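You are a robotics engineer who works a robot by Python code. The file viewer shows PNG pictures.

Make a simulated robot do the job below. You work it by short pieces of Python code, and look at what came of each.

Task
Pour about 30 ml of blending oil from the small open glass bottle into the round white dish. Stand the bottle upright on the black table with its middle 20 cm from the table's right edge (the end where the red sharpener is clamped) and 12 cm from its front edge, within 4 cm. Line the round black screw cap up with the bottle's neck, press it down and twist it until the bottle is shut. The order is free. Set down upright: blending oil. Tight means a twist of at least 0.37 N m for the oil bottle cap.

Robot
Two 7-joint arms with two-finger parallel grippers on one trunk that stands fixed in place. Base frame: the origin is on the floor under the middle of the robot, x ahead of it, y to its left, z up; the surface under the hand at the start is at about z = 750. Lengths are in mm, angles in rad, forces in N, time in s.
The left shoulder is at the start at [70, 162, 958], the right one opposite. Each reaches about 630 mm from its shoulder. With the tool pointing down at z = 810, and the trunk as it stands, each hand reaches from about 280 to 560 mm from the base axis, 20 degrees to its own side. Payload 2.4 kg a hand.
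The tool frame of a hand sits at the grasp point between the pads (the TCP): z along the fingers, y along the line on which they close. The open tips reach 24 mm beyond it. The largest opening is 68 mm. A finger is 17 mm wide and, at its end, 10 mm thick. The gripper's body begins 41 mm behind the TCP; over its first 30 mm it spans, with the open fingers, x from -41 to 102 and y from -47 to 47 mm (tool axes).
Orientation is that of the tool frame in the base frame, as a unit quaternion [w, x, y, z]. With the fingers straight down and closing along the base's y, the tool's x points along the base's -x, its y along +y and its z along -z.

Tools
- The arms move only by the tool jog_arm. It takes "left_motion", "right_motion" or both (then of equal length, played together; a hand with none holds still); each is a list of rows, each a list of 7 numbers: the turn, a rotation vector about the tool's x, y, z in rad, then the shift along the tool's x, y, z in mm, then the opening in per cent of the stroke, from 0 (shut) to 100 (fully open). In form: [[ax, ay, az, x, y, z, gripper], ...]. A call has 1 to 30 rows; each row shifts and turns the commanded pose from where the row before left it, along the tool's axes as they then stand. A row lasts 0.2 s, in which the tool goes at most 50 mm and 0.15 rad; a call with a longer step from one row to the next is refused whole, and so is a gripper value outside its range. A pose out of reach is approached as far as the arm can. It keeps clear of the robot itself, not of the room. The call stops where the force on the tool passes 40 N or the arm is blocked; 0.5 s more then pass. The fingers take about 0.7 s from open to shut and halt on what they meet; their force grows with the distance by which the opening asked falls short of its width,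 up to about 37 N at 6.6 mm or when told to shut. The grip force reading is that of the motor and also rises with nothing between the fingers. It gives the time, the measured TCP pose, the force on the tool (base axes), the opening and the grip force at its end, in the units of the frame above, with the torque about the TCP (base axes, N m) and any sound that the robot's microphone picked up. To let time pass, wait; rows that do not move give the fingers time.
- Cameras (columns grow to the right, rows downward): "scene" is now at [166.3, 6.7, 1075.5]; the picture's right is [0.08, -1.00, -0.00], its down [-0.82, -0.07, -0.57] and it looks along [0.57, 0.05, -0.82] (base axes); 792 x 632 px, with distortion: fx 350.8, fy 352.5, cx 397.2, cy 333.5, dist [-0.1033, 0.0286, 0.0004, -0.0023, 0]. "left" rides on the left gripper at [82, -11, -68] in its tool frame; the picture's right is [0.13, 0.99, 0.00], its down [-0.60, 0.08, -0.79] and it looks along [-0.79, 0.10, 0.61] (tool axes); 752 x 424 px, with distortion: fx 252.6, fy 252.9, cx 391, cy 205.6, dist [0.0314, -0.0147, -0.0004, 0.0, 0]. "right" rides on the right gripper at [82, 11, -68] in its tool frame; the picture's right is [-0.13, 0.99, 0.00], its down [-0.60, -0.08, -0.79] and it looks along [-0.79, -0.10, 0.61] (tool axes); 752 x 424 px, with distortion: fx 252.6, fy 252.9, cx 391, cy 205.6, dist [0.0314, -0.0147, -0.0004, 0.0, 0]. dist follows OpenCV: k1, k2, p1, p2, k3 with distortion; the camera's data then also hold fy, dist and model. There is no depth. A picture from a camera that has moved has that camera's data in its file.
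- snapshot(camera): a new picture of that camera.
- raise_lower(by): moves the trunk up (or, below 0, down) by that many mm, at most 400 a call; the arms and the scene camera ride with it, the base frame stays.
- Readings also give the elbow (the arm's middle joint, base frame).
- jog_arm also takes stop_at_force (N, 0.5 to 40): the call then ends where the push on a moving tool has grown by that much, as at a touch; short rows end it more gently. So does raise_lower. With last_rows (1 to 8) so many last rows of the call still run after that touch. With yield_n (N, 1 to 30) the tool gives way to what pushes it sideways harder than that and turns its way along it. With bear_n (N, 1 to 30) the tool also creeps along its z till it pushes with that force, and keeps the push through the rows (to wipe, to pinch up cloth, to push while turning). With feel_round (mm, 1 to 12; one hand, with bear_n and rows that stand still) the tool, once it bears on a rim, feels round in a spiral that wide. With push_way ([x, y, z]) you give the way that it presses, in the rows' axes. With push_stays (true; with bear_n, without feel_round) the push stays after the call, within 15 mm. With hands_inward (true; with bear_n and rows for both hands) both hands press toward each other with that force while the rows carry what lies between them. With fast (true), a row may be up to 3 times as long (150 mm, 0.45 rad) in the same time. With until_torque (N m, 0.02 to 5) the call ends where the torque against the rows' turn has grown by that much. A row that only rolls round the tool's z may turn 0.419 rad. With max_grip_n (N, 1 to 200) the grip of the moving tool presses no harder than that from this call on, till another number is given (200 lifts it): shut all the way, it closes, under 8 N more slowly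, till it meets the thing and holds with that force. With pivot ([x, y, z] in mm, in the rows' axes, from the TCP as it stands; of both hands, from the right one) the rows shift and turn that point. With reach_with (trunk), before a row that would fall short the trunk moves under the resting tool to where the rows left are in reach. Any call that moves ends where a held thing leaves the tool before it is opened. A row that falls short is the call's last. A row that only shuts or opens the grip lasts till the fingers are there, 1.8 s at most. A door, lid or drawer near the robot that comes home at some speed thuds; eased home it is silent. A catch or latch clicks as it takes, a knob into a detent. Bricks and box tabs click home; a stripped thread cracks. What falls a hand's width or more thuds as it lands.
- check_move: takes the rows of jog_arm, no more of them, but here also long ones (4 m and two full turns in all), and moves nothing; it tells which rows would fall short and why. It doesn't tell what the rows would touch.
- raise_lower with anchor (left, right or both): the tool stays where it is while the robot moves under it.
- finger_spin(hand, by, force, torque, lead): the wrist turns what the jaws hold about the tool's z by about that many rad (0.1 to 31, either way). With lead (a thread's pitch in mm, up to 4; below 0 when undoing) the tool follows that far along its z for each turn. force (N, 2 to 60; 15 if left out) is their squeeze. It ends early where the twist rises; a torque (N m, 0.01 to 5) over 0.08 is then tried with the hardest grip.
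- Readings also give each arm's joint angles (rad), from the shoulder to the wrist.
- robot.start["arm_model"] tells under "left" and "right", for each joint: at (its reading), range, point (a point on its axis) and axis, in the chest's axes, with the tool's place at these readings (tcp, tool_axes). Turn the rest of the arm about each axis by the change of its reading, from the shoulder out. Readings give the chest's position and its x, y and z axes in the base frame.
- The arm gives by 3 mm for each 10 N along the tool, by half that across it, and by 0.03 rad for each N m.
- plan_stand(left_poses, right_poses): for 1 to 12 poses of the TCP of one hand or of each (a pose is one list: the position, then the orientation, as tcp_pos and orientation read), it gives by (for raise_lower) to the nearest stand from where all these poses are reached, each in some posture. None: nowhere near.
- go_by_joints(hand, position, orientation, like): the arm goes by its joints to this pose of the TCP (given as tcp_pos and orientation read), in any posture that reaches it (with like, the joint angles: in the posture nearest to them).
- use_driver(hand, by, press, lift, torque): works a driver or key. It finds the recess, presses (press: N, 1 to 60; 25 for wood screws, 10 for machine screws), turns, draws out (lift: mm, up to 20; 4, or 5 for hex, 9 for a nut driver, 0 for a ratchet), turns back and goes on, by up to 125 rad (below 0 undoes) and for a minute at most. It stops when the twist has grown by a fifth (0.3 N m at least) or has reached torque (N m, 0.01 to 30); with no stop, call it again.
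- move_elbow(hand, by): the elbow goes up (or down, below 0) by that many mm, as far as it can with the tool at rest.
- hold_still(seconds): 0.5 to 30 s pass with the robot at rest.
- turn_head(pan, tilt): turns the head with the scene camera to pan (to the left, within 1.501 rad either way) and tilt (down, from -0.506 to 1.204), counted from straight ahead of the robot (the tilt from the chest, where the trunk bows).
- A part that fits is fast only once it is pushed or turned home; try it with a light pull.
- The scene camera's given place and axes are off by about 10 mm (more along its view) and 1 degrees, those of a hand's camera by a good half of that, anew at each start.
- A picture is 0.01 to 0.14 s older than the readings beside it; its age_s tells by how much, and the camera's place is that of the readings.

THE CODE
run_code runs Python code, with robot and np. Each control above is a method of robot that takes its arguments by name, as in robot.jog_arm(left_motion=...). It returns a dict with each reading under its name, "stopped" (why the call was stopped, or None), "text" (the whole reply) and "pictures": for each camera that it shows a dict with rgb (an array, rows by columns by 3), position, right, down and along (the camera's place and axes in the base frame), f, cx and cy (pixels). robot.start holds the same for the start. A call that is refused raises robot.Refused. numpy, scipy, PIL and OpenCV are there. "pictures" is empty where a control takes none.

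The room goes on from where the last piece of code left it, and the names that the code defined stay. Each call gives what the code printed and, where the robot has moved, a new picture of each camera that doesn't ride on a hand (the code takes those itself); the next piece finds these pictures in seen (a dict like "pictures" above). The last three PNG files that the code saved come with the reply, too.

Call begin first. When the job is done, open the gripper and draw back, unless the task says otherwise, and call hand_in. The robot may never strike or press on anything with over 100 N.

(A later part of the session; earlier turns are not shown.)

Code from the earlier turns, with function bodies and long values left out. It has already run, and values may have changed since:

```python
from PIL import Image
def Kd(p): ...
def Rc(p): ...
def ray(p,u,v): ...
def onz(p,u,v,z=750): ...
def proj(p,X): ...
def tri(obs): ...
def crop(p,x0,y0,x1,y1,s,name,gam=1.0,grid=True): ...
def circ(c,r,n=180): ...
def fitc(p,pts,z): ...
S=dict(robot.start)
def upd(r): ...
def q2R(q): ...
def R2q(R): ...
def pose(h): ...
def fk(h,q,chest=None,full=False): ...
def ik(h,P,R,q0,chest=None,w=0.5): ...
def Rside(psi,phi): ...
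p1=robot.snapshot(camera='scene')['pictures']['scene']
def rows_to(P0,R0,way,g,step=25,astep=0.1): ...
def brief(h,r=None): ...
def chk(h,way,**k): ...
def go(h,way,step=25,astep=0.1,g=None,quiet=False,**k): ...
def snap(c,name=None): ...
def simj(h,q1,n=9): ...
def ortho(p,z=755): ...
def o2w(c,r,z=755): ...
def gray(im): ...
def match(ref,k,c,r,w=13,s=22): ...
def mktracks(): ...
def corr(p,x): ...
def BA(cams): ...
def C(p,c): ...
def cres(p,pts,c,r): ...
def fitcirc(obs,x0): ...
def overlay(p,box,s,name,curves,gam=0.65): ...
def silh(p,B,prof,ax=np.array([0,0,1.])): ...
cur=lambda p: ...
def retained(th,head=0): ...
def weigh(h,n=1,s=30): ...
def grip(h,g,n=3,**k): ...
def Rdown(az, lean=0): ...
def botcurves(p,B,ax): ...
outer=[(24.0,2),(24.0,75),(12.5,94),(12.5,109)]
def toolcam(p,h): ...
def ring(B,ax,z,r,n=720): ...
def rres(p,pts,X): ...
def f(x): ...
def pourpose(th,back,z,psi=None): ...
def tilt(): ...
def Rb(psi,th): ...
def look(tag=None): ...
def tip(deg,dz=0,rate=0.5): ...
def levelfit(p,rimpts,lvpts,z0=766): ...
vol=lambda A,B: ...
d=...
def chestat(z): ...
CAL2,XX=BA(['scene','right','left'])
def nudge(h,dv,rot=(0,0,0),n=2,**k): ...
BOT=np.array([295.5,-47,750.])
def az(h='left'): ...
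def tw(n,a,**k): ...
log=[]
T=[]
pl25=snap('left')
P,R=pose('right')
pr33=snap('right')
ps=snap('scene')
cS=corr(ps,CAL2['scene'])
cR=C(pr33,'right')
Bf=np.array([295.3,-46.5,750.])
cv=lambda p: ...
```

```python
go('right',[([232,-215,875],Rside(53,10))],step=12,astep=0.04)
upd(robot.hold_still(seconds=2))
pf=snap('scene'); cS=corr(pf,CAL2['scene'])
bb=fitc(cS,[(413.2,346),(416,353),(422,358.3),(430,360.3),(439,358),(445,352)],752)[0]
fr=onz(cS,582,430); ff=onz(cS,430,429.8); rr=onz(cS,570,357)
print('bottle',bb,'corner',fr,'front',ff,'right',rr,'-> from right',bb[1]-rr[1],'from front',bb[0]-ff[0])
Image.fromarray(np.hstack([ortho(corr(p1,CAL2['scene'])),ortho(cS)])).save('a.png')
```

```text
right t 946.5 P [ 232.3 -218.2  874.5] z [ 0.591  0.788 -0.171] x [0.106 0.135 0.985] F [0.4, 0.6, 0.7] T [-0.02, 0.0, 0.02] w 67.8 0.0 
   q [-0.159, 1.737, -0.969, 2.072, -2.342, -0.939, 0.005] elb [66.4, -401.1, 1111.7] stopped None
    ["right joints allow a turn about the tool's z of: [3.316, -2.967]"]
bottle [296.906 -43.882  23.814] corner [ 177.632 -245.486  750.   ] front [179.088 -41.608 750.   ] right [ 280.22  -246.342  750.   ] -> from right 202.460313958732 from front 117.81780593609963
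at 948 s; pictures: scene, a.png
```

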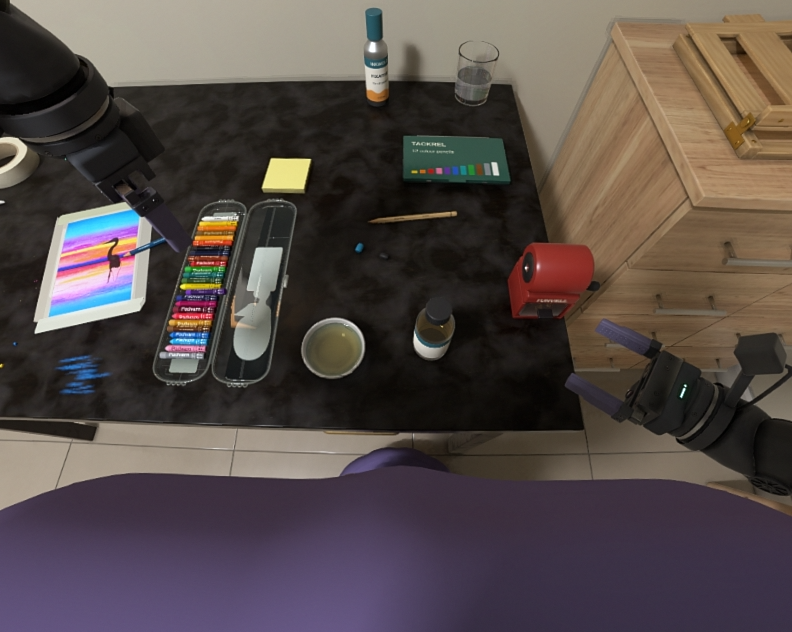

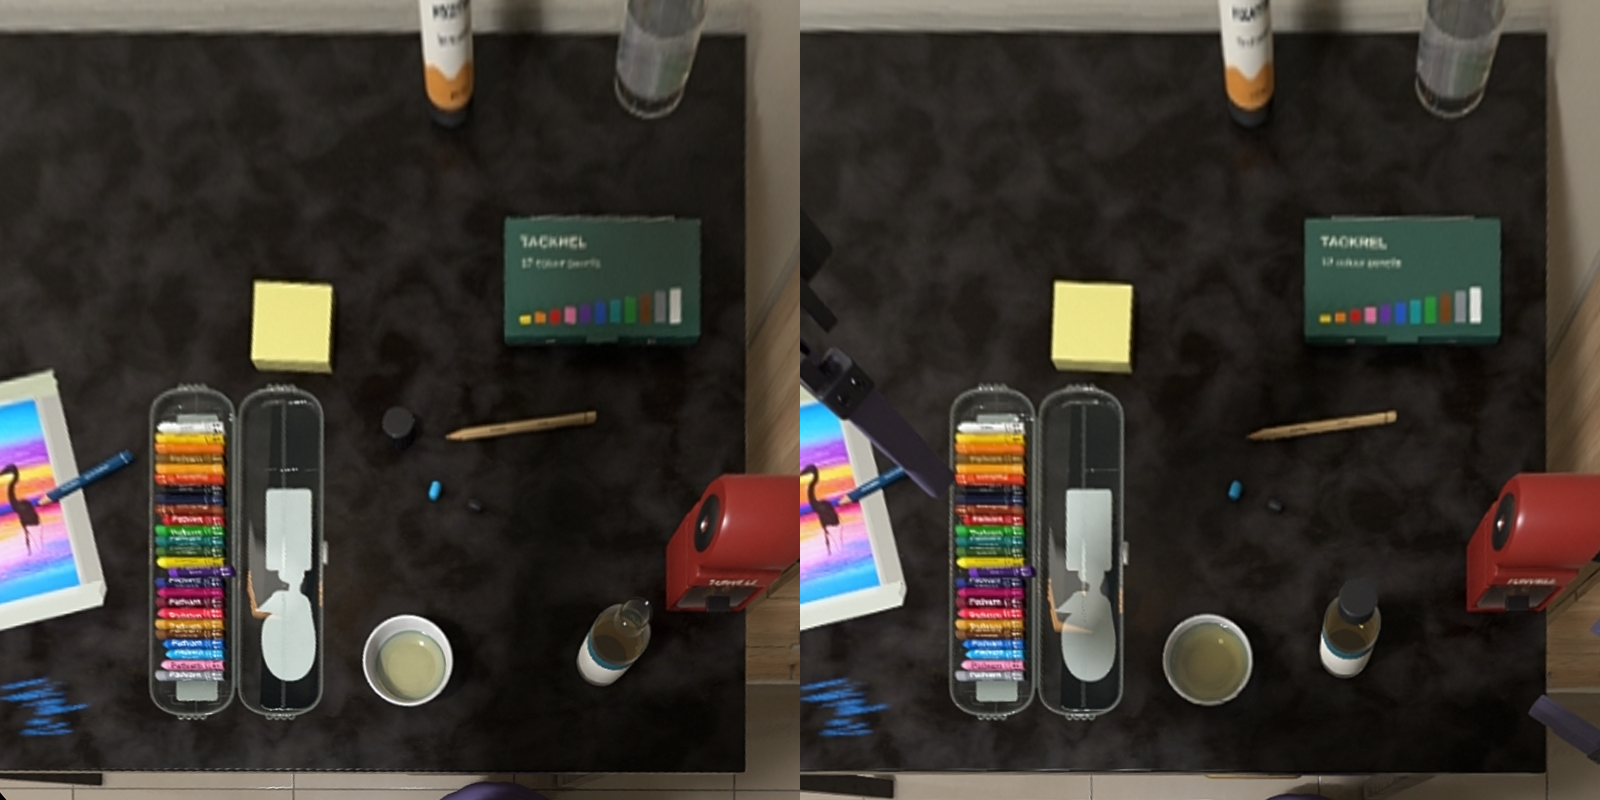

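Request:
hand_in()

```text
Handed in.
```

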